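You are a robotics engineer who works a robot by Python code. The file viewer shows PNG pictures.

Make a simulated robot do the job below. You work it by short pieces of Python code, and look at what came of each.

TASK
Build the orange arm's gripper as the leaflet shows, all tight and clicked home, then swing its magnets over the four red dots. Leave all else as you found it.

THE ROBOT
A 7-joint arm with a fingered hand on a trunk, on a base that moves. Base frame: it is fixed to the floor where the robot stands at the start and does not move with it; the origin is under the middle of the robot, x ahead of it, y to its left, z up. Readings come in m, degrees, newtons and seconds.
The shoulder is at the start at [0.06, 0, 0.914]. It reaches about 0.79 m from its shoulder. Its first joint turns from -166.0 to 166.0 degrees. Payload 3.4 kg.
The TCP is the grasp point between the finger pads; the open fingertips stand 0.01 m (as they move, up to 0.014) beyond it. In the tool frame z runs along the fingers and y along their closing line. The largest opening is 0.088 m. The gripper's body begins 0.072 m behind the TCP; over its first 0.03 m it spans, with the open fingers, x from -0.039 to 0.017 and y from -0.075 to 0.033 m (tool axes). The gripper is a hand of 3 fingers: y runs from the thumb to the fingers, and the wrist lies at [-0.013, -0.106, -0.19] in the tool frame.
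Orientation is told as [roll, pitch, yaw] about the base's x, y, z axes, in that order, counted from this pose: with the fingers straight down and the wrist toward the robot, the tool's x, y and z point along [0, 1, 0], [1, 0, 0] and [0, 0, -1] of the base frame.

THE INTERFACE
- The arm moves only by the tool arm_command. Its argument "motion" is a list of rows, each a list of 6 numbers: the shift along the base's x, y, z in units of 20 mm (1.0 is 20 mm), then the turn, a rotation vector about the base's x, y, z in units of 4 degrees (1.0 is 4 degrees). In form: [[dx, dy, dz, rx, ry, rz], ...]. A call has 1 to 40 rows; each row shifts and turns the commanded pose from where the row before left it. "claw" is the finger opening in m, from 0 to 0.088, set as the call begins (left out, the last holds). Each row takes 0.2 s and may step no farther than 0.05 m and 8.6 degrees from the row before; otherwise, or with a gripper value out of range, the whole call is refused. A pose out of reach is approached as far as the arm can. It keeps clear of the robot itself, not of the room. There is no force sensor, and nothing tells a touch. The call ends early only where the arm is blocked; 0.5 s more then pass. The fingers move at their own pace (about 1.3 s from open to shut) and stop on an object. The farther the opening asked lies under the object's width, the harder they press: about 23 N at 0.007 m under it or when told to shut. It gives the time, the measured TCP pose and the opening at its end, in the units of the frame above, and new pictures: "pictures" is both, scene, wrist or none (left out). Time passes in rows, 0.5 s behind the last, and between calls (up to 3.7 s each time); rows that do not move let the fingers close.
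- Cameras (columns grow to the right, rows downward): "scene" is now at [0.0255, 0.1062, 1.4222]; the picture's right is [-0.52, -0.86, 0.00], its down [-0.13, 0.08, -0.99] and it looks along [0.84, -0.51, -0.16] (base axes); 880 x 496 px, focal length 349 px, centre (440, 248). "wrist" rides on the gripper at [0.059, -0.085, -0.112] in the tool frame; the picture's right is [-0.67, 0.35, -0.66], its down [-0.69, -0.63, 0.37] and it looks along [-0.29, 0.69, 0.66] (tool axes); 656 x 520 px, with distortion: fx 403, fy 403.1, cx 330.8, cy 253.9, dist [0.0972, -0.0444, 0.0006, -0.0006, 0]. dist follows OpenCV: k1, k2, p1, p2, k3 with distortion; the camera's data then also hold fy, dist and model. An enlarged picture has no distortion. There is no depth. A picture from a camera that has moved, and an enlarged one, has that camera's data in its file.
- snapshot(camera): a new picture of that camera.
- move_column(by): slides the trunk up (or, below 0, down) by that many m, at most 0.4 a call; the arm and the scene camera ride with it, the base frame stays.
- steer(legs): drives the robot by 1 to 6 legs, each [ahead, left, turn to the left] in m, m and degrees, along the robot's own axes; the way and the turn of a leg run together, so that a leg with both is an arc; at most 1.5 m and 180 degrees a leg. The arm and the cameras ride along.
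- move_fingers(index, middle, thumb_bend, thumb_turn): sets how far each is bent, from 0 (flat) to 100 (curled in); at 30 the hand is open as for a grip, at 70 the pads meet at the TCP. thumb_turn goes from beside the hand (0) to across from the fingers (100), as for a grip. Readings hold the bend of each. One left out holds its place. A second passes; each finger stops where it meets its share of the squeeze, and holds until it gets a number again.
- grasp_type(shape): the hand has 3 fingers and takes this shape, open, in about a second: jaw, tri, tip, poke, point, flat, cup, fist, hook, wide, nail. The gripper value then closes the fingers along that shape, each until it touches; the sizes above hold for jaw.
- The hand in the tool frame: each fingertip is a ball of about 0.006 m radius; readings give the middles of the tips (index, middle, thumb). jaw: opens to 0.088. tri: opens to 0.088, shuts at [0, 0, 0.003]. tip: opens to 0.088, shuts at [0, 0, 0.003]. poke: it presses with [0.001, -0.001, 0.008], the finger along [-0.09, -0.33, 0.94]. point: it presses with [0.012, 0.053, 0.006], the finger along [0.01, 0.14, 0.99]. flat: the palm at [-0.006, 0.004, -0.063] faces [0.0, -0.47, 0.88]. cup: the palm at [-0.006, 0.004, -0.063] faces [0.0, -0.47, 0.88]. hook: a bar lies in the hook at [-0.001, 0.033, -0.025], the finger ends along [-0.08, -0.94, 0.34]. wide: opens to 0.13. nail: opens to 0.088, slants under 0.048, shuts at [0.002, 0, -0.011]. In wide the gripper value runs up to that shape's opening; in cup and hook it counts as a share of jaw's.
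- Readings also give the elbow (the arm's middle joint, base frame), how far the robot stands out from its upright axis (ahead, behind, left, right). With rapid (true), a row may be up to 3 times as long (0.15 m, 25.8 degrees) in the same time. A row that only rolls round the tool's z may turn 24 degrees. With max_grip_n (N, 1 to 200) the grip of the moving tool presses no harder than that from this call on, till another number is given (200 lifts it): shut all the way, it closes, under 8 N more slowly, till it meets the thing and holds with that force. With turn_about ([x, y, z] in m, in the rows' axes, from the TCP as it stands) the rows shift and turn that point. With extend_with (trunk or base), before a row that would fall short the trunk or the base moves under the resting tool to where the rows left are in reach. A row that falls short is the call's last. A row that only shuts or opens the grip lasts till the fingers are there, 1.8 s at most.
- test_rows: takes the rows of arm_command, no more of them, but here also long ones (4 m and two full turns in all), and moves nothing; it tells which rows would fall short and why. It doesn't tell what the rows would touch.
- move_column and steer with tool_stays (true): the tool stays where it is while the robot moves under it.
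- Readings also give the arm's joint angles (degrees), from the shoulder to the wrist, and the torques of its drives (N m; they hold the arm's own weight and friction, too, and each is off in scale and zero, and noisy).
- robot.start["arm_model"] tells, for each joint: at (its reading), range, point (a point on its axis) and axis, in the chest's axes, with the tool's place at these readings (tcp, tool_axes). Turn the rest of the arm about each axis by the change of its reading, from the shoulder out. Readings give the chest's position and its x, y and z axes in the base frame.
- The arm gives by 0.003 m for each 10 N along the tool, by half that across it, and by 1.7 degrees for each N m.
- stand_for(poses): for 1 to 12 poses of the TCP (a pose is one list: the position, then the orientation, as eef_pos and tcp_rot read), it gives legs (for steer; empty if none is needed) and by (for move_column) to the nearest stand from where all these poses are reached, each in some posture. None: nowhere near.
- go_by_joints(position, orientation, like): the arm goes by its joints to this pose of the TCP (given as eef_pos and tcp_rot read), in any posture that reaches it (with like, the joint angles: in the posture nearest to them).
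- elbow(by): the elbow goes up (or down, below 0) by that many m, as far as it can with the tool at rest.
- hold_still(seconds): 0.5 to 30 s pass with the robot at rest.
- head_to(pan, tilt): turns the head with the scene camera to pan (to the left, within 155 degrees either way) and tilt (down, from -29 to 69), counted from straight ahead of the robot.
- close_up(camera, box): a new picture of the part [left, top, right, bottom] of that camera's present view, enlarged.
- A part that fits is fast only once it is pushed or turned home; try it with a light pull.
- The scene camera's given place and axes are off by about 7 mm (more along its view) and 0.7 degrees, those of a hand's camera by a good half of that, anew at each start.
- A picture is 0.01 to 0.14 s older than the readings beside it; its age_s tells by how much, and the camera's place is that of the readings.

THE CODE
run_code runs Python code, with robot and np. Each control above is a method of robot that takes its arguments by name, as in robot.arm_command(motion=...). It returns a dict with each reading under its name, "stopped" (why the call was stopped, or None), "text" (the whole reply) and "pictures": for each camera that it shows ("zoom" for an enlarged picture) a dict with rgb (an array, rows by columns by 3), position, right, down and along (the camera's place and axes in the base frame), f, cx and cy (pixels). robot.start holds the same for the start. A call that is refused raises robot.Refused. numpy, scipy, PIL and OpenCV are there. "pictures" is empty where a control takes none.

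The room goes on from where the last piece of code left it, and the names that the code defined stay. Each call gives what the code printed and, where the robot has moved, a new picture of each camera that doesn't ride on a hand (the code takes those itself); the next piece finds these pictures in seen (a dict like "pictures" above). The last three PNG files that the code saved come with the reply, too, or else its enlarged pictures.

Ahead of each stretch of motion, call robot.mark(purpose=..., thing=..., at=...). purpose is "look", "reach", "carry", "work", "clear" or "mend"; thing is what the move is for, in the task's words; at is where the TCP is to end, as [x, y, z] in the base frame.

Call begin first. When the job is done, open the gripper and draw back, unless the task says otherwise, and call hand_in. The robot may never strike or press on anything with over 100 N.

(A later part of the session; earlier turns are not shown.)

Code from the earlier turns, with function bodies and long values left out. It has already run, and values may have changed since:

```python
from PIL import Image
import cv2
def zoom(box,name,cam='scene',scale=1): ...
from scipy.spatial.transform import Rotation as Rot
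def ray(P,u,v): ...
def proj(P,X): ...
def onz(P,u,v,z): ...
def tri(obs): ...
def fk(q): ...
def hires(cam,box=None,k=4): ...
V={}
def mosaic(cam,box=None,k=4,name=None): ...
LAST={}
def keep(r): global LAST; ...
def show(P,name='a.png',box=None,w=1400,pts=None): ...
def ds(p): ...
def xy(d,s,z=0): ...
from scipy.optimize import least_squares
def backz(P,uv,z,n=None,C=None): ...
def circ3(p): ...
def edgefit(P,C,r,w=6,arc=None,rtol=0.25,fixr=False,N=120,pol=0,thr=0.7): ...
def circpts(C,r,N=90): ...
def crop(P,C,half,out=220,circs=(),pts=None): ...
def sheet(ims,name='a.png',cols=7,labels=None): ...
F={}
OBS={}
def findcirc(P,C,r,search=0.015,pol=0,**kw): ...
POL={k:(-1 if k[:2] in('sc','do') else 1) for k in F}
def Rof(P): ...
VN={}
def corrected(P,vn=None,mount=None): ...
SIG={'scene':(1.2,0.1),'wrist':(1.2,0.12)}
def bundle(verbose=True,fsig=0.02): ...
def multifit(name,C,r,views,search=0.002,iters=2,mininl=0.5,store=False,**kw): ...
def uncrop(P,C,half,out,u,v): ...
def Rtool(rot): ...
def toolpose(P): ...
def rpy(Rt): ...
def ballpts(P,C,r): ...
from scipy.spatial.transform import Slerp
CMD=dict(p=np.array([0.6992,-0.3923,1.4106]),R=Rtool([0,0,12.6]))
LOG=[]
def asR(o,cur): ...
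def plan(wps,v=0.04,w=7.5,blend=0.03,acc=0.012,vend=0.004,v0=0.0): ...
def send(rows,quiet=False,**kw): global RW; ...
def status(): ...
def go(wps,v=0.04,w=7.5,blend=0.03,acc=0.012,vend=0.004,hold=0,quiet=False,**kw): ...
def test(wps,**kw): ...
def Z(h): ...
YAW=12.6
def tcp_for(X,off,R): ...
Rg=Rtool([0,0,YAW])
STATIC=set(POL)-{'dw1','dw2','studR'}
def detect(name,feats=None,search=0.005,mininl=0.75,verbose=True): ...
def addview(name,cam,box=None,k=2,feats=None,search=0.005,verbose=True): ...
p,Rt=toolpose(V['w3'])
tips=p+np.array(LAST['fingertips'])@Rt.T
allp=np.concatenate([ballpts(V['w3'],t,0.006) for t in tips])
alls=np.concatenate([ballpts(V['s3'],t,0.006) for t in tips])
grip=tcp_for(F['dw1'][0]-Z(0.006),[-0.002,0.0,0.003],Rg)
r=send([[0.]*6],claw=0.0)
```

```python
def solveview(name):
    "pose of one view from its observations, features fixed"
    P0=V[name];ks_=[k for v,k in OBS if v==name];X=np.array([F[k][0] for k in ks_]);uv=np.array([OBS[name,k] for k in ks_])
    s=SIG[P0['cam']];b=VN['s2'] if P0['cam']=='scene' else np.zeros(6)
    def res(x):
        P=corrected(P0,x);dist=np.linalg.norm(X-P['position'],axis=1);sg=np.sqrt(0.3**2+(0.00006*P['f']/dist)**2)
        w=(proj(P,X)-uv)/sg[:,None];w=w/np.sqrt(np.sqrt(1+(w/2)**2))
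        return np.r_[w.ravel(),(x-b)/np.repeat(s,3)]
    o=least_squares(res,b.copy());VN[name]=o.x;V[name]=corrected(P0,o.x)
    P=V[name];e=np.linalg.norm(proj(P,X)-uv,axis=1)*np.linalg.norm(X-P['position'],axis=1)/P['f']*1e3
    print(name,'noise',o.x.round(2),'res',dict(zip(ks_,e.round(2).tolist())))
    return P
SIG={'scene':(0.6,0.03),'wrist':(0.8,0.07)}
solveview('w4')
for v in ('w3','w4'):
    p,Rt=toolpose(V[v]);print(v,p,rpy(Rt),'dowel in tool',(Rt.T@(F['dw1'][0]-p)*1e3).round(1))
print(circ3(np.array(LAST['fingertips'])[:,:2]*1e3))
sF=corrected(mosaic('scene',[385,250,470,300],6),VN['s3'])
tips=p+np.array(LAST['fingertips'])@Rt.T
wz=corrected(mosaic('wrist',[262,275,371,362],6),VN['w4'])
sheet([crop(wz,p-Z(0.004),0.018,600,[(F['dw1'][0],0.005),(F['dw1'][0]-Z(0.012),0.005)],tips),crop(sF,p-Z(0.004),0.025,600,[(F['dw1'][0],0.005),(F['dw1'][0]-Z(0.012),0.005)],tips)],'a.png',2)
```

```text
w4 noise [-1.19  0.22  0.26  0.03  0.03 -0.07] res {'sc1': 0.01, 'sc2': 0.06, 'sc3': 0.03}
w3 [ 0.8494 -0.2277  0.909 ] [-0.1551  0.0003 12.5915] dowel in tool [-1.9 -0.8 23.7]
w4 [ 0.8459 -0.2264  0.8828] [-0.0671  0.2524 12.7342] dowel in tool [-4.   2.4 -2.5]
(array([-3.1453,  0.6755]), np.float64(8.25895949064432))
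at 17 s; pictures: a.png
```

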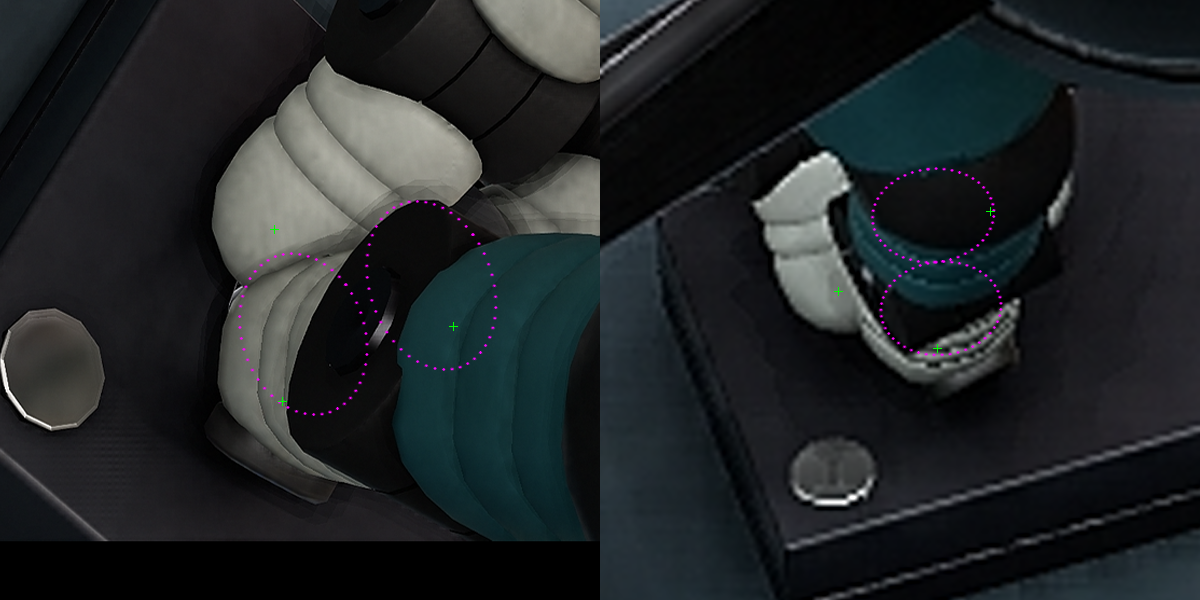

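```python
robot.mark(purpose='mend',thing='dowel',at=list(CMD['p']+Rg@np.array([0.0006,-0.003,0])))
go([CMD['p']+Rg@np.array([0.0006,-0.003,0])],v=0.002,vend=0.002,claw=0.010,hold=1)
r=send([[0.]*6],claw=0.001)
addview('w5','wrist',[130,150,480,480],2.5,feats=['sc1','sc2','sc3'],search=0.003)
solveview('w5')
p,Rt=toolpose(V['w5']);print(p,rpy(Rt),'dowel in tool',(Rt.T@(F['dw1'][0]-p)*1e3).round(1))
print(circ3(np.array(LAST['fingertips'])[:,:2]*1e3))
tips=p+np.array(LAST['fingertips'])@Rt.T
sF=corrected(mosaic('scene',[385,250,470,300],6),VN['s3'])
wz=corrected(mosaic('wrist',[262,275,371,362],6),VN['w5'])
sheet([crop(wz,p-Z(0.004),0.018,600,[(F['dw1'][0],0.005),(F['dw1'][0]-Z(0.012),0.005)],tips),crop(sF,p-Z(0.004),0.025,600,[(F['dw1'][0],0.005),(F['dw1'][0]-Z(0.012),0.005)],tips)],'a.png',2)
```

```text
t 17.8 cmd [ 0.8456 -0.2279  0.8823] [ 0.   0.  12.6] | eef-cmd [ 1.2 -0.1  0.6] cam-cmd [ 1.3 -0.3 -0.2] [-0.22  0.04 -0.02] gap 0.0105 bend [71.0, 66.0, 64.0, 100.0]
   q [3.4, 33.5, 1.5, 107.3, 14.9, 2.3, -17.2] tq [0.65, -9.64, -0.23, -4.22, -0.02, -0.41, 0.18] trunk 0.023 tips [[4.5, 6.6, 1.9], [-9.9, 9.6, 2.8], [-1.1, -11.7, 2.8]]
t 18.6 cmd [ 0.8456 -0.2279  0.8823] [ 0.   0.  12.6] | eef-cmd [0.9 0.1 0.8] cam-cmd [ 0.9 -0.1 -0.1] [-0.23  0.07  0.02] gap 0.0035 bend [71.0, 70.0, 67.0, 100.0]
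   q [3.4, 33.5, 1.5, 107.3, 14.9, 2.4, -17.2] tq [0.96, -9.63, -0.26, -4.14, -0.01, -0.56, 0.16] trunk 0.023 tips [[5.0, 3.1, 3.2], [-9.4, 5.6, 3.6], [-0.2, -10.0, 2.5]]
w5 [('sc1', [-0.2, 0.4]), ('sc2', [-0.2, 0.8]), ('sc3', [-0.2, 0.1])]
w5 noise [-0.35 -0.12  0.83  0.    0.   -0.04] res {'sc1': 0.01, 'sc2': 0.03, 'sc3': 0.02}
[ 0.8461 -0.2282  0.8831] [-0.2017  0.1211 12.5829] dowel in tool [-2.2  2.6 -2.2]
(array([-3.1703, -1.2389]), np.float64(9.250928240212213))
at 19 s; pictures: scene, a.png
```

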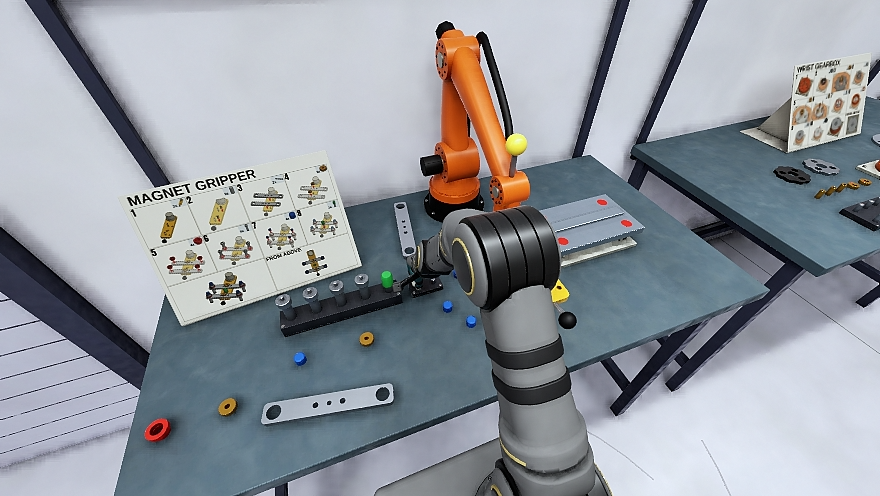

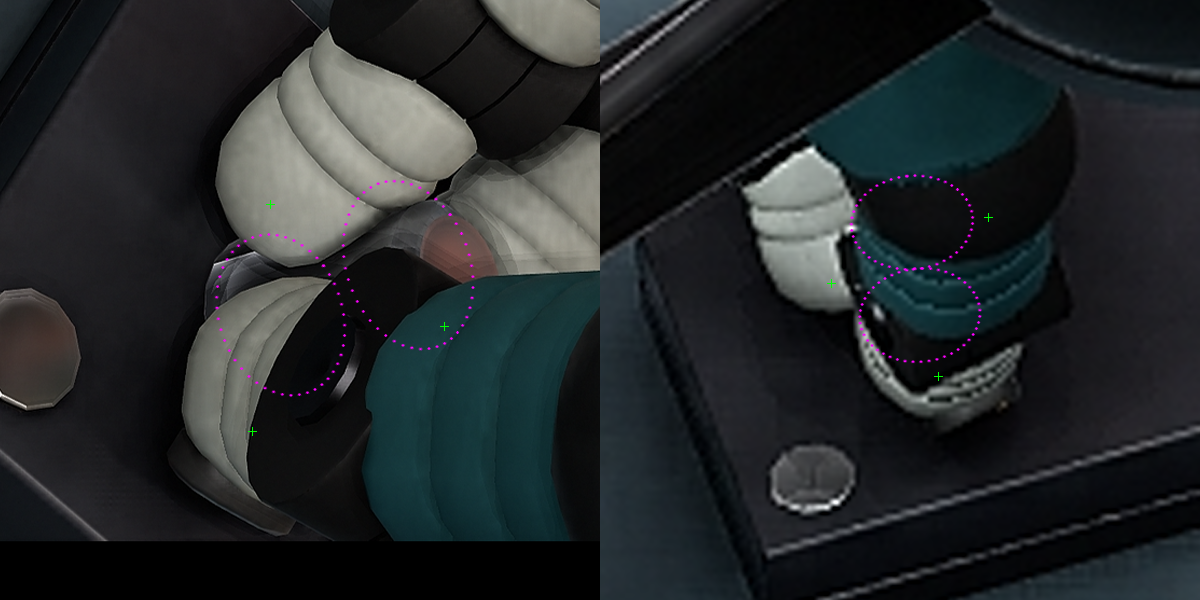

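```python
robot.mark(purpose='carry',thing='dowel',at=list(F['pD_rear'][0]+Z(0.02)))
go([CMD['p']+Z(0.05)],v=0.012,acc=0.004,vend=0.006)
addview('w6','wrist',[130,150,480,480],2.5,feats=['sc1','sc2','sc3','b2F','b2c','b2f','b2n','b2N'],search=0.003)
solveview('w6')
p,Rt=toolpose(V['w6']);print(p,rpy(Rt))
tips=p+np.array(LAST['fingertips'])@Rt.T
def around(cam,X,k=6,vn=None):
    "one enlarged picture centred on X"
    P=corrected(dict(robot.snapshot(camera=cam)['pictures'][cam],cam=cam),vn);u,v=proj(P,X)[0];W,H=(880,496) if cam=='scene' else (656,520)
    return corrected(mosaic(cam,[u-W/k*0.47,v-H/k*0.47,u+W/k*0.47,v+H/k*0.47],k),vn)
sF=around('scene',p,6,VN['s3']);wz=around('wrist',p-Z(0.008),5,VN['w6'])
top=p+Rt@np.array([-0.0022,0.0026,-0.0022])
cs=[(top,0.005),(top-Z(0.019),0.005)]
sheet([crop(wz,p-Z(0.008),0.018,600,cs,tips),crop(sF,p-Z(0.008),0.025,600,cs,tips)],'a.png',2)
```

```text
t 20.2 cmd [ 0.8456 -0.2279  0.9323] [ 0.   0.  12.6] | eef-cmd [ 0.7 -0.4  1.1] cam-cmd [ 2.4 -0.5 -0.1] [-0.26  0.03  0.02] gap 0.0003 bend [71.0, 71.0, 69.0, 100.0]
   q [-0.6, 26.4, -3.1, 107.1, 14.3, 9.8, -15.0] tq [0.44, -9.84, -0.45, -5.19, 0.0, -0.46, 0.23] trunk 0.023 tips [[5.3, 2.0, 3.2], [-9.2, 4.4, 2.6], [4.1, -5.1, 1.1]]
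w6 [('sc1', [1.6, -0.5]), ('sc2', [1.6, -0.4]), ('sc3', [1.6, -0.6]), ('b2c', [0.3, -0.5]), ('b2f', [0.1, -0.5]), ('b2n', [0.5, -0.5]), ('b2N', [0.9, -0.5])]
w6 noise [-1.99  0.45  0.37  0.05 -0.07 -0.  ] res {'sc1': 0.01, 'sc2': 0.08, 'sc3': 0.03, 'b2c': 0.01, 'b2f': 0.02, 'b2n': 0.04, 'b2N': 0.04}
[ 0.8461 -0.2279  0.9327] [-0.2136  0.0038 12.6182]
at 20 s; pictures: scene, a.png
```

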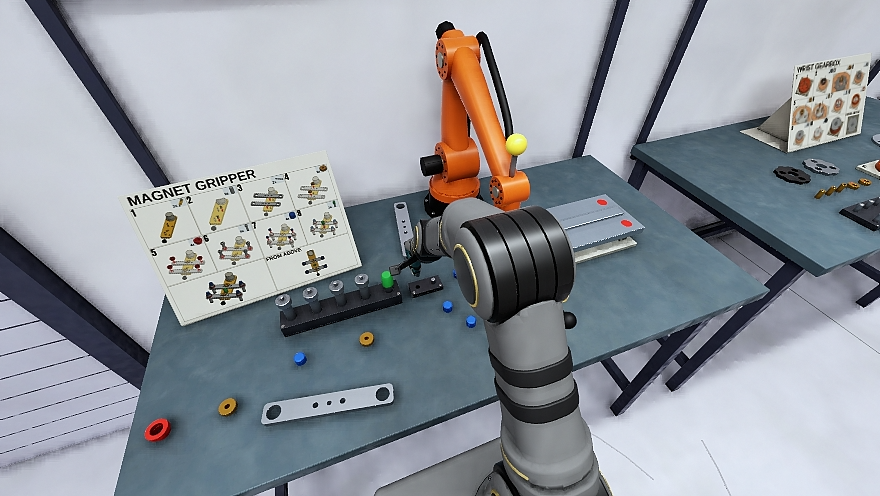

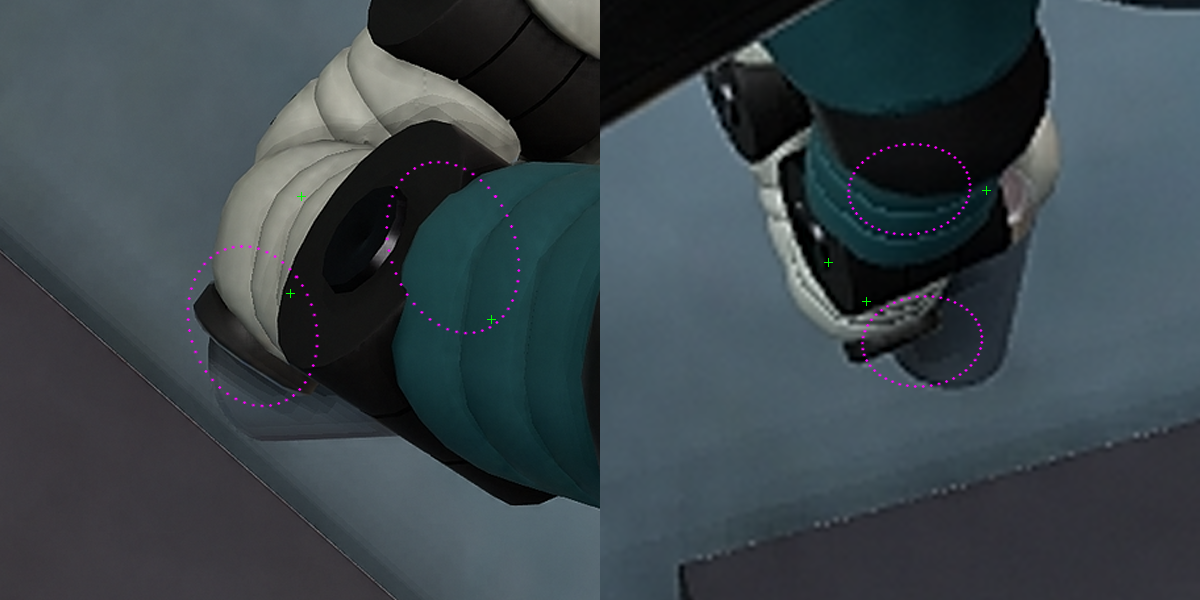

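```python
def axisvec(a,b): 
    n=np.array([np.tan(np.radians(a)),np.tan(np.radians(b)),1.]);return n/np.linalg.norm(n)
def ring(C,n,r,N=72):
    u=np.cross(n,[0,1.,0]);u/=np.linalg.norm(u);v=np.cross(n,u);t=np.linspace(0,2*np.pi,N,endpoint=False)
    return C+r*(np.cos(t)[:,None]*u+np.sin(t)[:,None]*v)
def outline(P,B,n,prof):
    q=proj(P,np.concatenate([ring(B+h*n,n,r) for h,r in prof]));return q[cv2.convexHull(q.astype(np.float32),returnPoints=False)[:,0]]
def sdist(H,pts):
    a=H;b=np.roll(H,-1,0);t=b-a;L=np.linalg.norm(t,axis=1);ok=L>1e-6;a=a[ok];t=t[ok]/L[ok,None];nn=np.c_[t[:,1],-t[:,0]]
    nn*=np.sign(((a-H.mean(0))*nn).sum(1))[:,None]
    return ((pts[:,None]-a[None])*nn[None]).sum(-1).max(1)
def fitsolid(obs,B0,prof,ab=(0,0),sB=(5,5,5),sab=20):
    "obs: list of (view, outline pixels[, profile])"
    def res(x):
        B=B0+x[:3]*1e-3;n=axisvec(*x[3:5]);o=[]
        for ob in obs:
            P,pts=ob[:2];pr=ob[2] if len(ob)>2 else prof
            o.append(sdist(outline(P,B,n,pr),pts)*np.linalg.norm(B-P['position'])/P['f']/0.00012)
        return np.r_[np.concatenate(o),x[:3]/np.array(sB),(x[3:5]-ab)/sab]
    o=least_squares(res,np.r_[0.01,0.01,0.01,np.array(ab)+0.01],loss='soft_l1',diff_step=None,x_scale=1.0);x=o.x
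    sd=np.sqrt(np.diag(np.linalg.inv(o.jac.T@o.jac)))
    return B0+x[:3]*1e-3,axisvec(*x[3:5]),x[3:5],sd,np.sqrt((o.fun**2).mean())
def cropsolid(P,C,half,out,solids,pts=None):
    im=crop(P,C,half,out,pts=pts);c=proj(P,C)[0];h=P['f']*half/np.linalg.norm(np.array(C)-P['position']);s=out/(2*h)
    for B,n,prof in solids:
        H=(outline(P,B,n,prof)-(c-h))*s;Hc=np.r_[H,H[:1]];S=np.r_[0,np.cumsum(np.linalg.norm(np.diff(Hc,axis=0),axis=1))]
        for t in np.arange(0,S[-1],9): cv2.circle(im,(int(np.interp(t,S,Hc[:,0])*16),int(np.interp(t,S,Hc[:,1])*16)),13,(255,0,255),-1,cv2.LINE_AA,4)
    return im
def clicks(P,C,half,out,pts): return np.array([uncrop(P,C,half,out,u,v) for u,v in pts])
DOW=[(0,0.0035),(0.0015,0.005),(0.0185,0.005),(0.020,0.0035)]
Cc=p-Z(0.008)
ow=clicks(wz,Cc,0.018,600,[(260,441),(330,439),(395,436),(208,345),(212,385),(232,420)])
os_=clicks(sF,Cc,0.025,600,[(1033,235),(1021,295),(1008,355),(897,355),(920,380),(950,390),(985,380)])
B,n,ab,sd,rms=fitsolid([(wz,ow),(sF,os_)],top-Z(0.02),DOW);print(B,ab,sd,rms,'in tool',Rt.T@(B-p)*1e3,Rt.T@n)
sheet([cropsolid(wz,Cc,0.018,600,[(B,n,DOW)],tips),cropsolid(sF,Cc,0.025,600,[(B,n,DOW)],tips)],'a.png',2)
```

```text
[ 0.849  -0.2316  0.9143] [-5.1414 -9.3203] [0.4483 0.1525 0.3876 2.4359 1.0129] 0.6608559409079936 in tool [-4.1825  1.966  18.3943] [-0.1418 -0.1216 -0.9824]
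at 20 s; pictures: a.png
```

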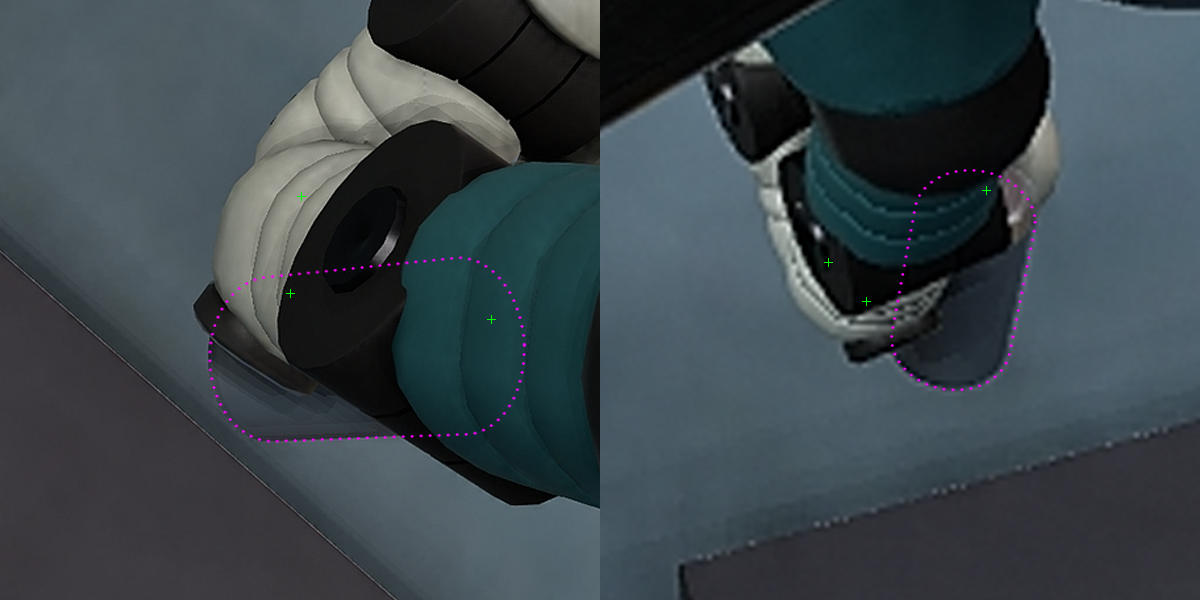

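```python
V['s6']=sF
C=np.r_[F['dw1'][0][:2],0.8737]
s6b=around('scene',C,6,VN['s3']);V['s6b']=s6b
for P in (V['w6'],s6b):
    o=findcirc(P,C,0.0058,0.002,pol=1);print(o and (o['C'],o['r'],o['inl']))
sheet([crop(V['w6'],C,0.02,450,[(C,0.0058)]),crop(s6b,C,0.02,450,[(C,0.0058)])],'a.png',2)
```

```text
(array([ 0.8486, -0.2299,  0.8737]), np.float64(0.0056786099811242385), np.float64(1.0))
(array([ 0.8485, -0.2299,  0.8737]), np.float64(0.005648489503193286), np.float64(1.0))
at 20 s; pictures: a.png
```

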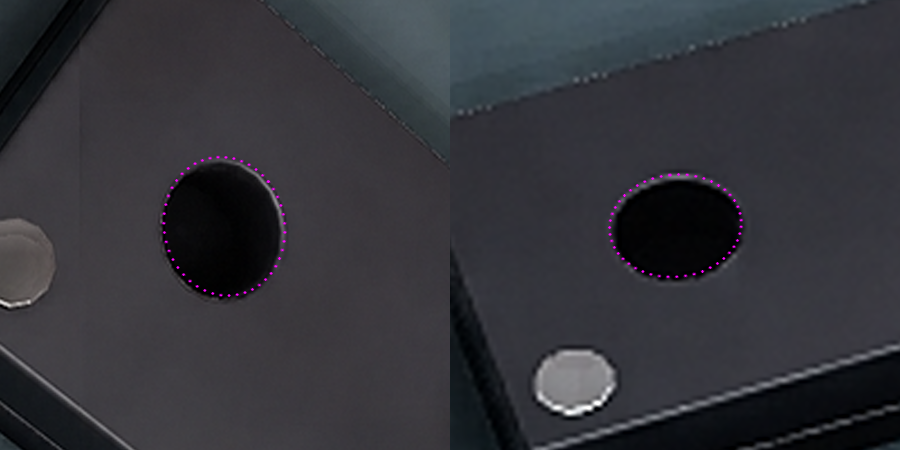

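```python
def upright(n):
    ax=np.cross(n,[0,0,1.]);s=np.linalg.norm(ax);return Rot.from_rotvec(ax/max(s,1e-9)*np.arcsin(s)).as_matrix()
Bc=CMD['R'].T@(B-CMD['p']);nc=CMD['R'].T@n
R1=upright(n)@CMD['R'];H1=np.array([0.8487,-0.2299,0.8735])
robot.mark(purpose='mend',thing='dowel',at=list(H1-Z(0.005)-R1@Bc))
go([(H1+Z(0.012)-R1@Bc,R1),(H1+Z(0.002)-R1@Bc,R1)],v=0.008,w=2.5,acc=0.003,vend=0.002,blend=0.008)
addview('w7','wrist',[130,150,480,480],2.5,feats=['sc1','sc2','sc3','b2F','b2c','b2f','b2n','b2N'],search=0.003);solveview('w7')
p,Rt=toolpose(V['w7']);print(p-CMD['p'],rpy(Rt))
Bp=CMD['p']+CMD['R']@Bc;npd=CMD['R']@nc;Cc=Bp+Z(0.005)
sF=around('scene',Cc,6,VN['s3']);wz=around('wrist',Cc,5,VN['w7'])
sheet([cropsolid(wz,Cc,0.018,600,[(Bp,npd,DOW)]),cropsolid(sF,Cc,0.025,600,[(Bp,npd,DOW)])],'a.png',2)
```

```text
t 22.4 cmd [ 0.8469 -0.2233  0.8929] [-8.   7.  12.1] | eef-cmd [ 0.8 -0.2  0.5] cam-cmd [0.4 0.  0.5] [-0.11 -0.16  0.17] gap 0.0 bend [72.0, 73.0, 73.0, 100.0]
   q [-18.0, 36.1, -19.2, 100.3, 7.1, 15.4, -3.7] tq [0.65, -10.85, -1.62, -4.57, 0.0, -0.43, 0.21] trunk 0.023 tips [[4.7, -1.6, 2.3], [-10.0, -1.6, 1.6], [-1.3, 0.7, -1.2]]
w7 [('sc1', [0.3, 0.1]), ('sc2', [0.5, 0.1]), ('sc3', [0.3, 0.2])]
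w7 noise [-0.24 -0.15 -0.04  0.01  0.01 -0.04] res {'sc1': 0.04, 'sc2': 0.05, 'sc3': 0.01}
[ 0.0001 -0.0002  0.0004] [-8.1252  6.8466 12.234 ]
at 23 s; pictures: scene, a.png
```

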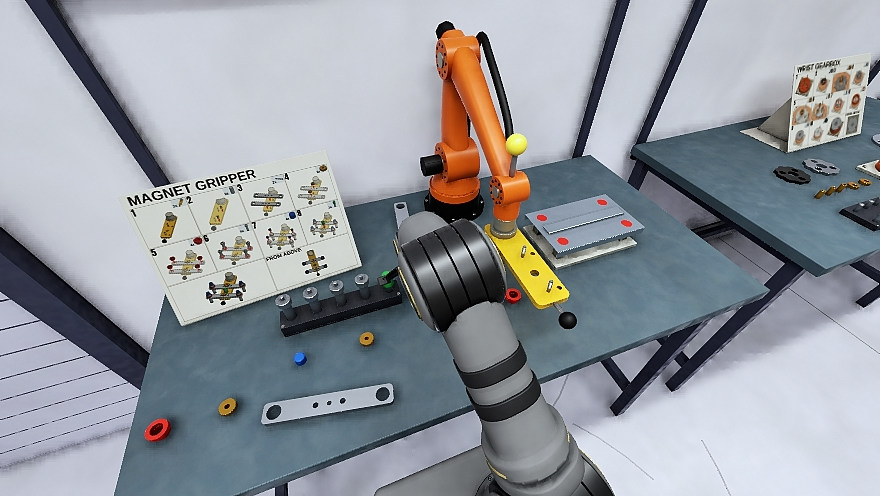

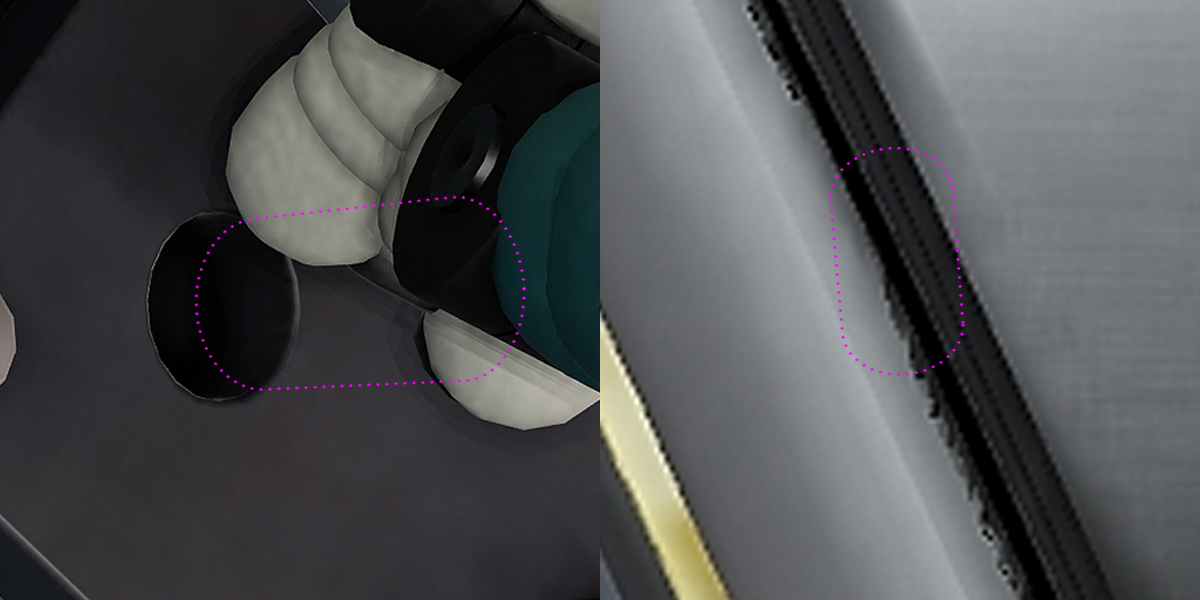

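```python
Pw=corrected(mosaic('wrist',None,1.9),VN['w7']);show(Pw,'a.png',w=1100)
Ps=corrected(mosaic('scene',[250,190,700,460],3),VN['s3']);show(Ps,'b.png',w=1350)
```

```text
at 23 s; pictures: a.png, b.png
```

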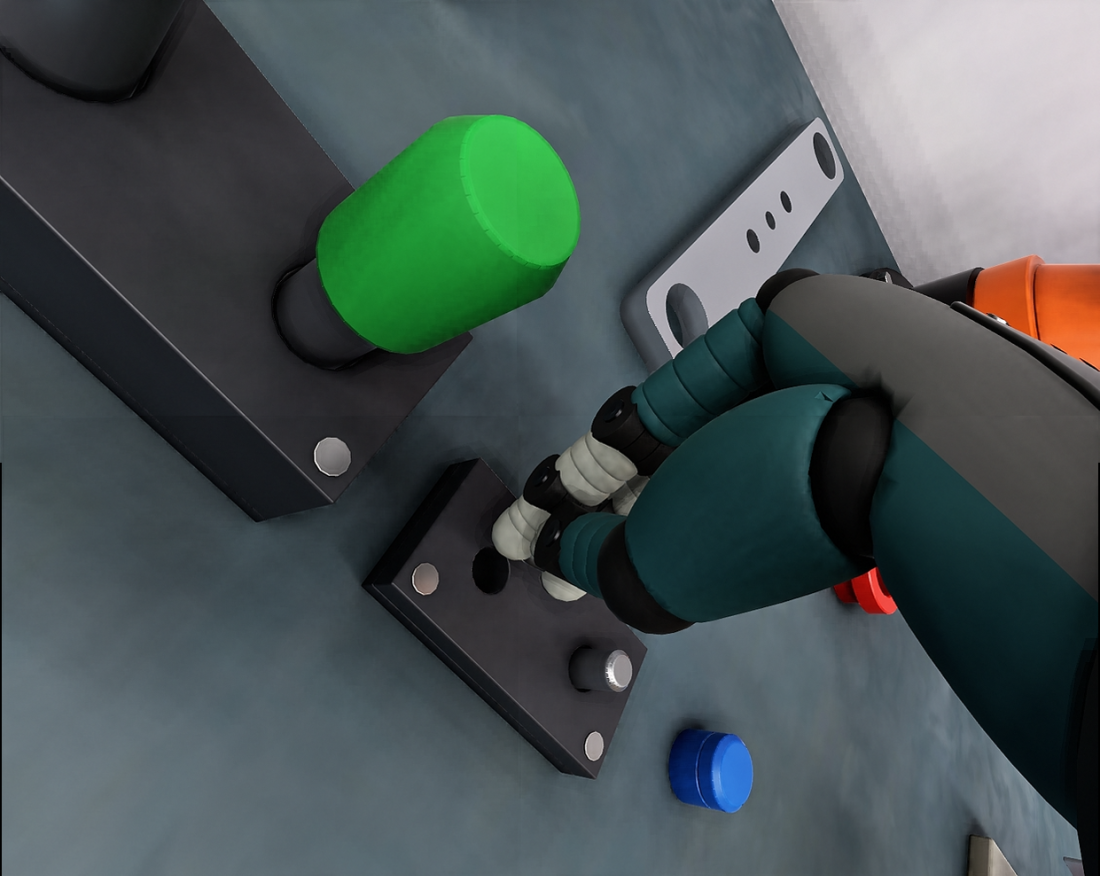

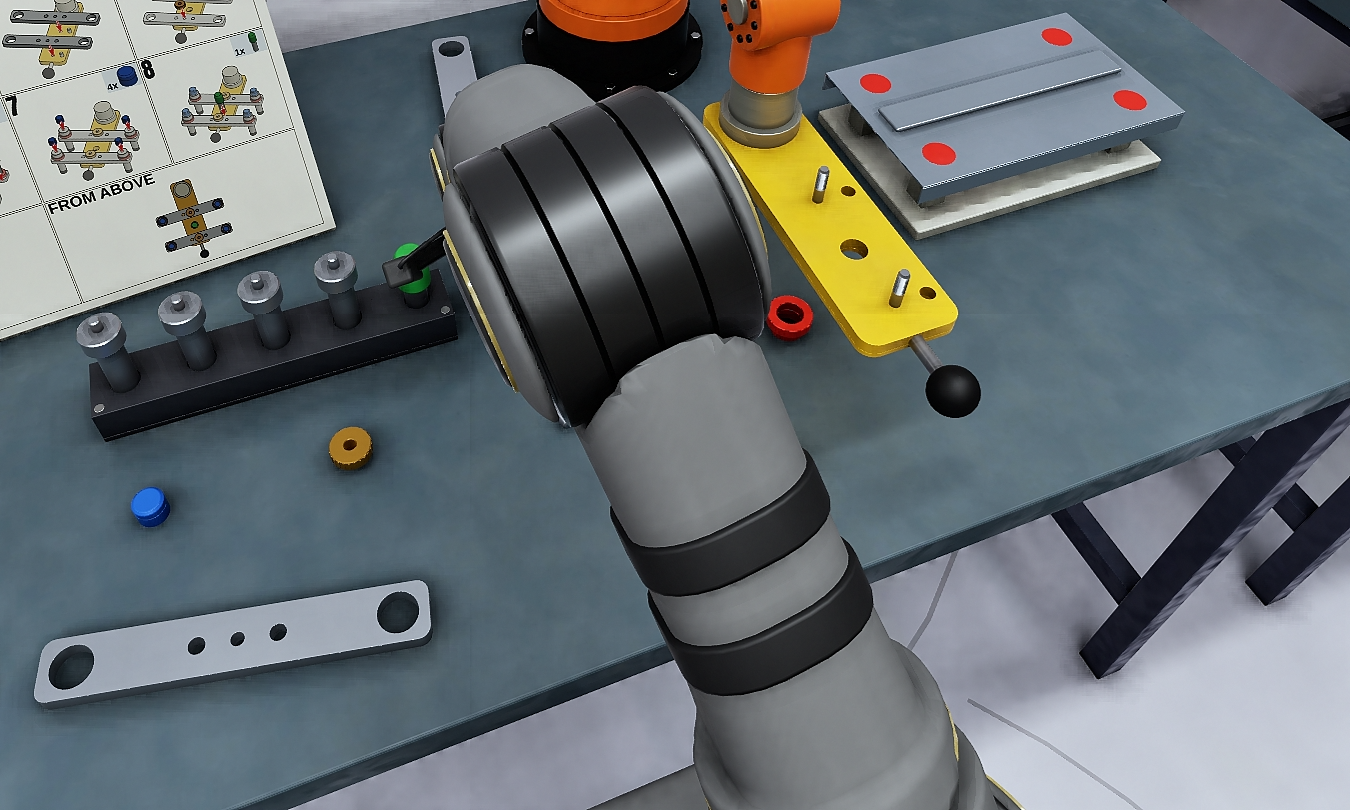

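```python
tgt=np.r_[F['dw2'][0][:2],1.02]+Rg@np.array([0,-0.04,0])
robot.mark(purpose='mend',thing='dowel',at=list(tgt))
go([CMD['p']+Z(0.03),(tgt,YAW)],claw=0.03)
Pw=corrected(mosaic('wrist',None,1.9));show(Pw,'a.png',w=1100)
Ps=corrected(mosaic('scene',[250,190,700,460],3),VN['s3']);show(Ps,'b.png',w=1350)
```

```text
t 24.6 cmd [ 0.8179 -0.2774  1.02  ] [-0.   0.  12.6] | eef-cmd [ 1.6 -1.1  1.2] cam-cmd [ 1.1 -1.   0.7] [0.04 0.04 0.05] gap 0.0297 bend [57.0, 56.0, 58.0, 100.0]
   q [0.0, 10.2, -9.9, 111.5, 19.4, 22.9, -24.7] tq [1.04, -7.21, -0.19, -5.66, 0.17, -0.35, 0.14] trunk 0.023 tips [[4.8, 21.0, 3.4], [-8.7, 20.7, 2.7], [0.3, -21.8, 1.6]]
at 25 s; pictures: scene, a.png, b.png
```

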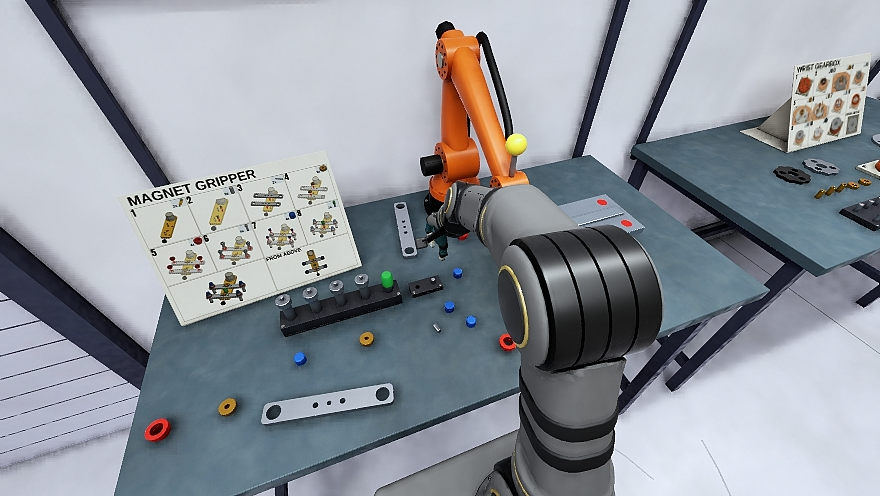

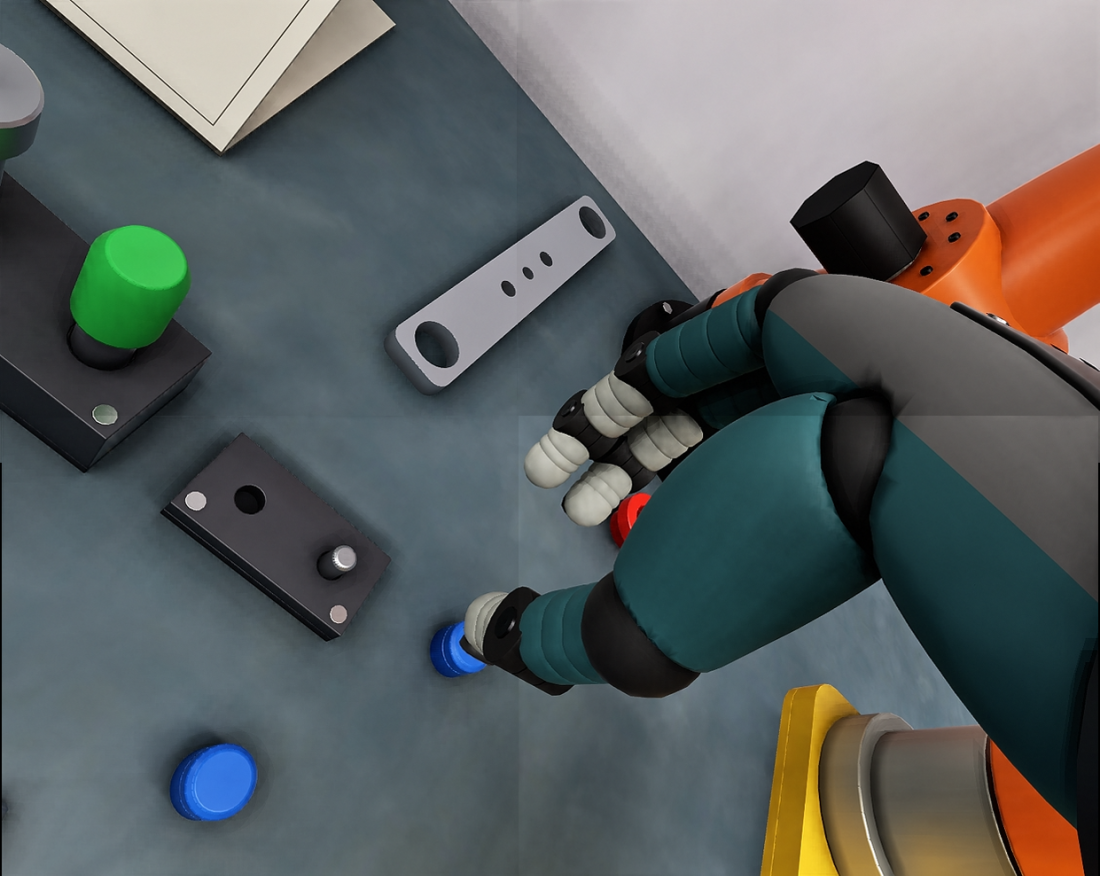

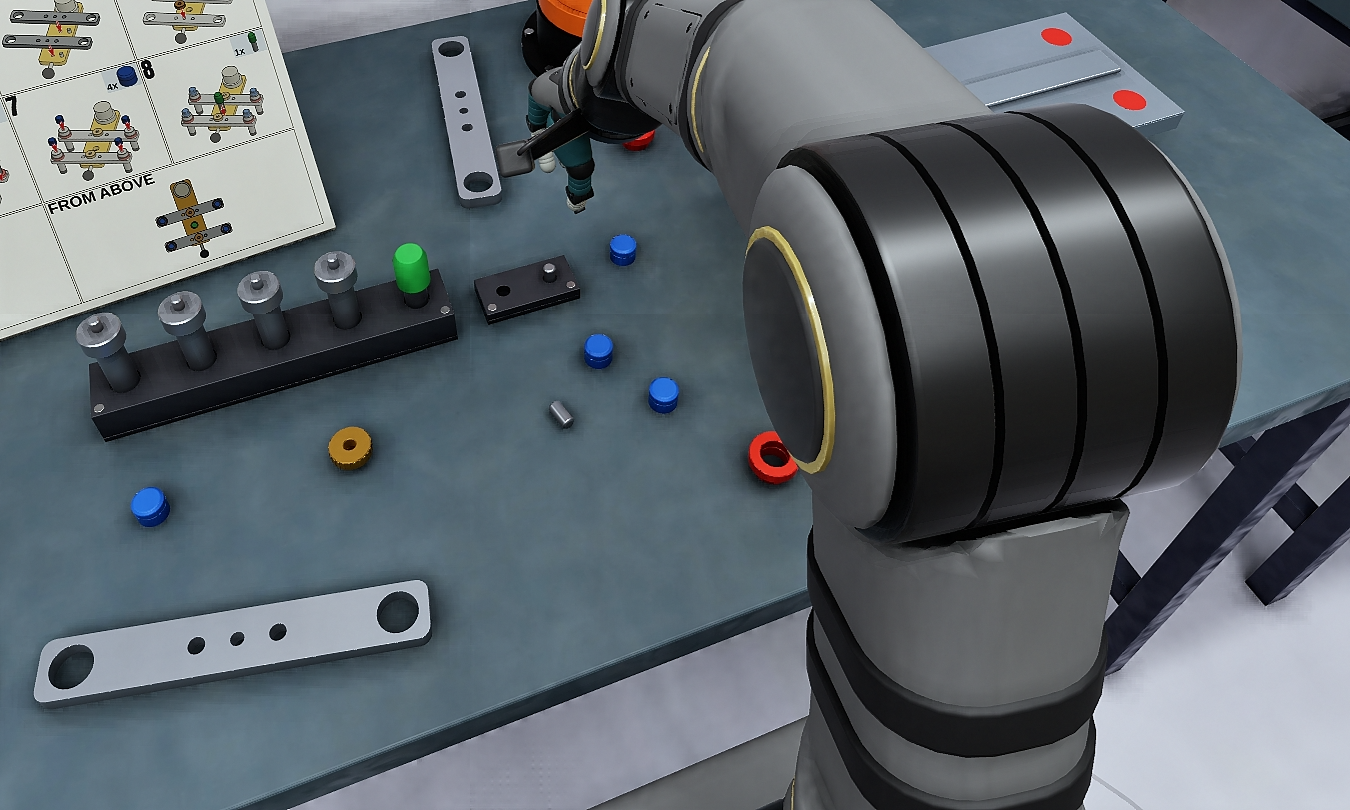

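```python
tgt=np.r_[F['dw2'][0][:2],0.905]
robot.mark(purpose='reach',thing='dowel',at=list(tgt-Z(0.035)))
r=keep(robot.grasp_type(shape='nail'));print(r['text'])
go([tgt+Z(0.03),tgt],claw=0.02,v=0.025)
addview('w8','wrist',[130,90,540,480],2.5,feats=['sc1','sc2','sc3','b2F','b2c','b2f','b2n','b2N'],search=0.003);solveview('w8')
p,Rt=toolpose(V['w8']);print(p-CMD['p'],rpy(Rt))
tips=p+np.array(LAST['fingertips'])@Rt.T
Cc=p+Z(0.004)
sF=around('scene',Cc,6,VN['s3']);wz=around('wrist',Cc,3,VN['w8'])
sheet([crop(wz,Cc,0.03,700,[],tips),crop(sF,Cc,0.04,700,[],tips)],'a.png',2)
```

```text
time_s: 25.5
eef_pos: [0.8196, -0.2783, 1.0208]
tcp_rot: [0.2, 0.1, 12.6]
finger_gap: 0.0772
shape: nail
bend: [31.0, 90.0, 35.0, 98.0]
fingertips: [[0.0002, 0.0488, 0.0011], [-0.0082, -0.0028, -0.0357], [-0.0004, -0.0487, 0.0015]]
joint angles: [0.0, 10.3, -9.9, 111.5, 19.4, 22.9, -24.6]
joint torques: [0.66, -7.52, -0.53, -5.54, 0.05, -0.43, 0.21]
elbow: [0.4365, -0.3237, 1.3437]
trunk travel left (down, up): [-0.567, 0.023]
robot x, y, heading: [0.2991, -0.3463, 12.4]
stands out: [0.579, 0.278, 0.27, 0.275]
chest position: [0.2992, -0.3492, 1.0929]
chest axes: [[0.9758, 0.2185, 0.0003], [-0.2185, 0.9758, -0.0005], [-0.0004, 0.0004, 1.0]]
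head pan, tilt: [-20.0, 44.0]
t 27.6 cmd [ 0.8569 -0.2687  0.905 ] [-0.   0.  12.6] | eef-cmd [ 1.  -0.3  0.1] cam-cmd [ 0.2 -0.2 -0.1] [0.05 0.13 0.05] gap 0.0196 bend [72.0, 93.0, 50.0, 100.0]
   q [10.8, 31.2, 3.1, 105.8, 30.0, 7.5, -37.2] tq [0.82, -10.64, 0.19, -4.47, 0.03, -0.37, 0.19] trunk 0.023 tips [[2.7, 15.5, -11.1], [-7.9, -3.6, -40.2], [1.0, -16.5, -12.0]]
w8 [('sc1', [-0.5, -0.6]), ('sc2', [-0.5, -0.4]), ('b2c', [-1.6, -0.5]), ('b2f', [-1.7, -0.5]), ('b2n', [-1.5, -0.5]), ('b2N', [-1.2, -0.6])]
w8 noise [ 0.14  0.55  0.5   0.02 -0.02 -0.02] res {'sc1': 0.01, 'sc2': 0.01, 'b2c': 0.01, 'b2f': 0.03, 'b2n': 0.01, 'b2N': 0.04}
[0.0003 0.0003 0.0004] [ 0.0856  0.0859 12.6226]
at 28 s; pictures: scene, a.png
```

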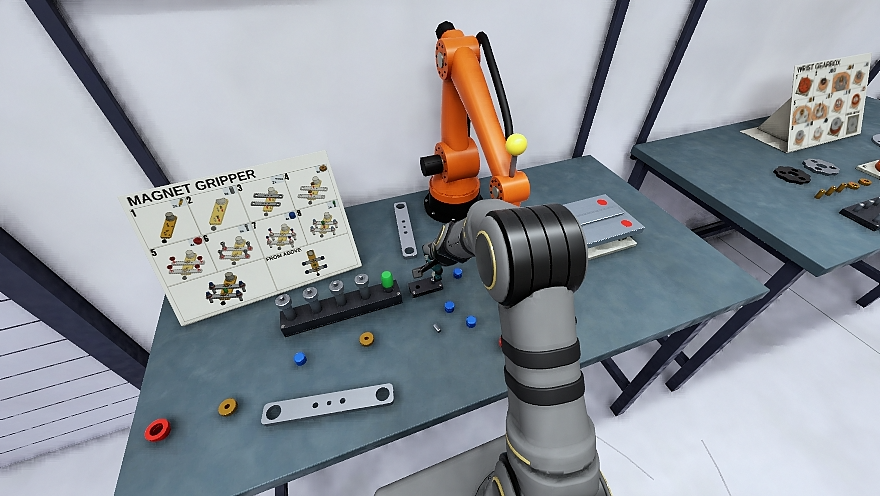

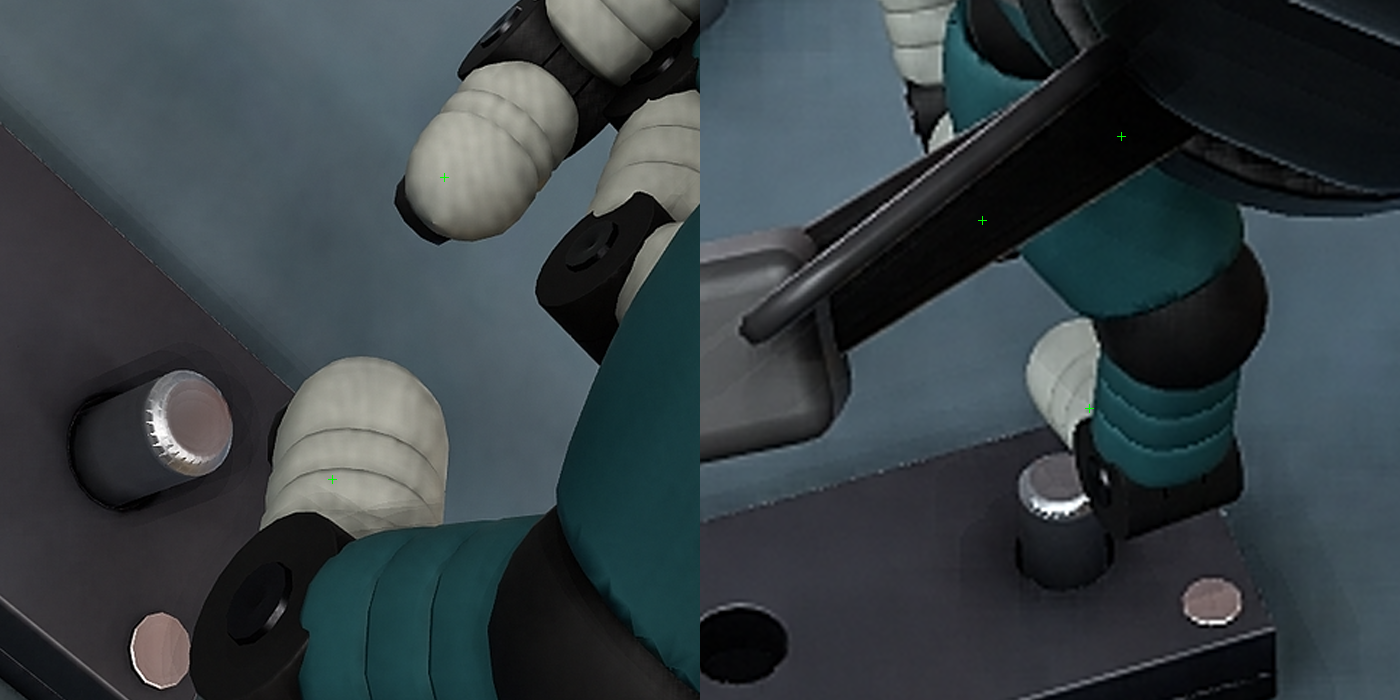

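```python
X,e=tri([(wz,*uncrop(wz,Cc,0.03,700,362,438)),(sF,*uncrop(sF,Cc,0.04,700,1081-700,376))]);print('thumb',Rt.T@(X-p)*1e3,e)
for zt_ in (-0.010,-0.012,-0.014):
    print(zt_,'index',Rt.T@(onz(wz,*uncrop(wz,Cc,0.03,700,468,180),p[2]-zt_)-p)*1e3,'thumb',Rt.T@(onz(wz,*uncrop(wz,Cc,0.03,700,362,438),p[2]-zt_)-p)*1e3)
V['w8z']=wz;V['s8']=sF
X,e=tri([(wz,*uncrop(wz,Cc,0.03,700,200,420)),(sF,*uncrop(sF,Cc,0.04,700,1057-700,478))]);print('dowel',X,Rt.T@(X-p)*1e3,e,F['dw2'])
C=np.r_[X[:2],0.8735]
for P in (wz,sF):
    o=edgefit(P,C,0.0058,w=4,arc=(0,110),pol=1);print(o and (o['C'],o['r'],o['inl']))
```

```text
thumb [  0.4397 -12.3355 -12.6968] [5.6293144640255744e-05, 5.629314464014502e-05]
-0.01 index [ -0.2188  18.4843 -10.0281] thumb [ -1.093  -10.3833  -9.9861]
-0.012 index [  0.9179  16.4362 -12.0233] thumb [  0.0607 -11.8709 -11.9821]
-0.014 index [  2.0546  14.3881 -14.0185] thumb [  1.2144 -13.3585 -13.9782]
dowel [ 0.8554 -0.2685  0.8893] [ 0.2591 -1.8659 16.0577] [7.911952152817824e-05, 7.911952152792523e-05] [array([ 0.8569, -0.2687,  0.8871]), 0.0035]
(array([ 0.8574, -0.2691,  0.8735]), np.float64(0.006102968466574538), np.float64(0.7583333333333333))
(array([ 0.8574, -0.2691,  0.8735]), np.float64(0.005929846881686702), np.float64(1.0))
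at 28 s; pictures: none, as the robot has not moved
```

```python
D2=np.array([0.8573,-0.2690,0.887])
NAIL=np.array([0.001,0.002,-0.0123])
grip=tcp_for(D2-Z(0.004),NAIL,Rg)-np.array([0.0003,0.0002,0.0004]);print(grip)
go([np.r_[grip[:2],grip[2]+0.015],grip],v=0.012,acc=0.005,vend=0.003,blend=0.005)
r=send([[0.]*6],claw=0.0,max_grip_n=7)
def wlook(name,feats,box=[130,130,480,480],k=2.5,search=0.003):
    addview(name,'wrist',box,k,feats=feats,search=search,verbose=False)
    if any(v==name for v,_ in OBS): solveview(name)
    p,Rt=toolpose(V[name]);print(name,'true-cmd',((p-CMD['p'])*1e3).round(2),np.degrees(Rot.from_matrix(Rt@CMD['R'].T).as_rotvec()).round(2))
    return p,Rt
def both(Cc,name,solids=(),circs=(),hw=0.018,hs=0.025,out=600,kw_=5,fn='a.png'):
    global wz,sF
    sF=around('scene',Cc,6,VN['s3']);wz=around('wrist',Cc,kw_,VN.get(name))
    ims=[cropsolid(P,Cc,h,out,solids) if not circs else crop(P,Cc,h,out,circs) for P,h in ((wz,hw),(sF,hs))]
    sheet(ims,fn,2)
p,Rt=wlook('w9',['sc1','sc2','sc3'])
Cc=D2-Z(0.008);both(Cc,'w9',[(D2-Z(0.02),Z(1.),DOW)])
```

```text
[ 0.8553 -0.2706  0.8703]
t 28.9 cmd [ 0.8553 -0.2706  0.8703] [-0.   0.  12.6] | eef-cmd [-0.1 -1.4 -0.9] cam-cmd [ 0.4 -1.7 -0.5] [-0.05 -0.04  0.  ] gap 0.0197 bend [71.0, 93.0, 50.0, 100.0]
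   q [16.8, 36.5, 9.7, 105.9, 29.7, 1.9, -40.2] tq [1.3, -10.21, 0.88, -4.22, -0.05, -0.44, 0.19] trunk 0.023 tips [[1.5, 15.7, -9.7], [-7.9, -3.6, -40.2], [1.1, -16.5, -10.9]]
t 30.5 cmd [ 0.8553 -0.2706  0.8703] [-0.   0.  12.6] | eef-cmd [ 0.1 -1.1 -1. ] cam-cmd [ 0.6 -1.5 -0.5] [-0.03 -0.03  0.  ] gap 0.0057 bend [75.0, 97.0, 50.0, 100.0]
   q [16.8, 36.5, 9.7, 105.9, 29.7, 1.9, -40.2] tq [0.78, -10.09, 0.45, -3.64, -0.01, -0.22, 0.19] trunk 0.023 tips [[2.8, 7.3, -11.4], [-7.6, -3.0, -44.6], [2.0, -12.2, -11.9]]
w9 noise [ 0.29  1.14  0.34  0.02 -0.01  0.01] res {'sc1': 0.01}
w9 true-cmd [ 0.92 -0.28 -0.2 ] [-0.01 -0.03  0.02]
at 31 s; pictures: scene, a.png
```

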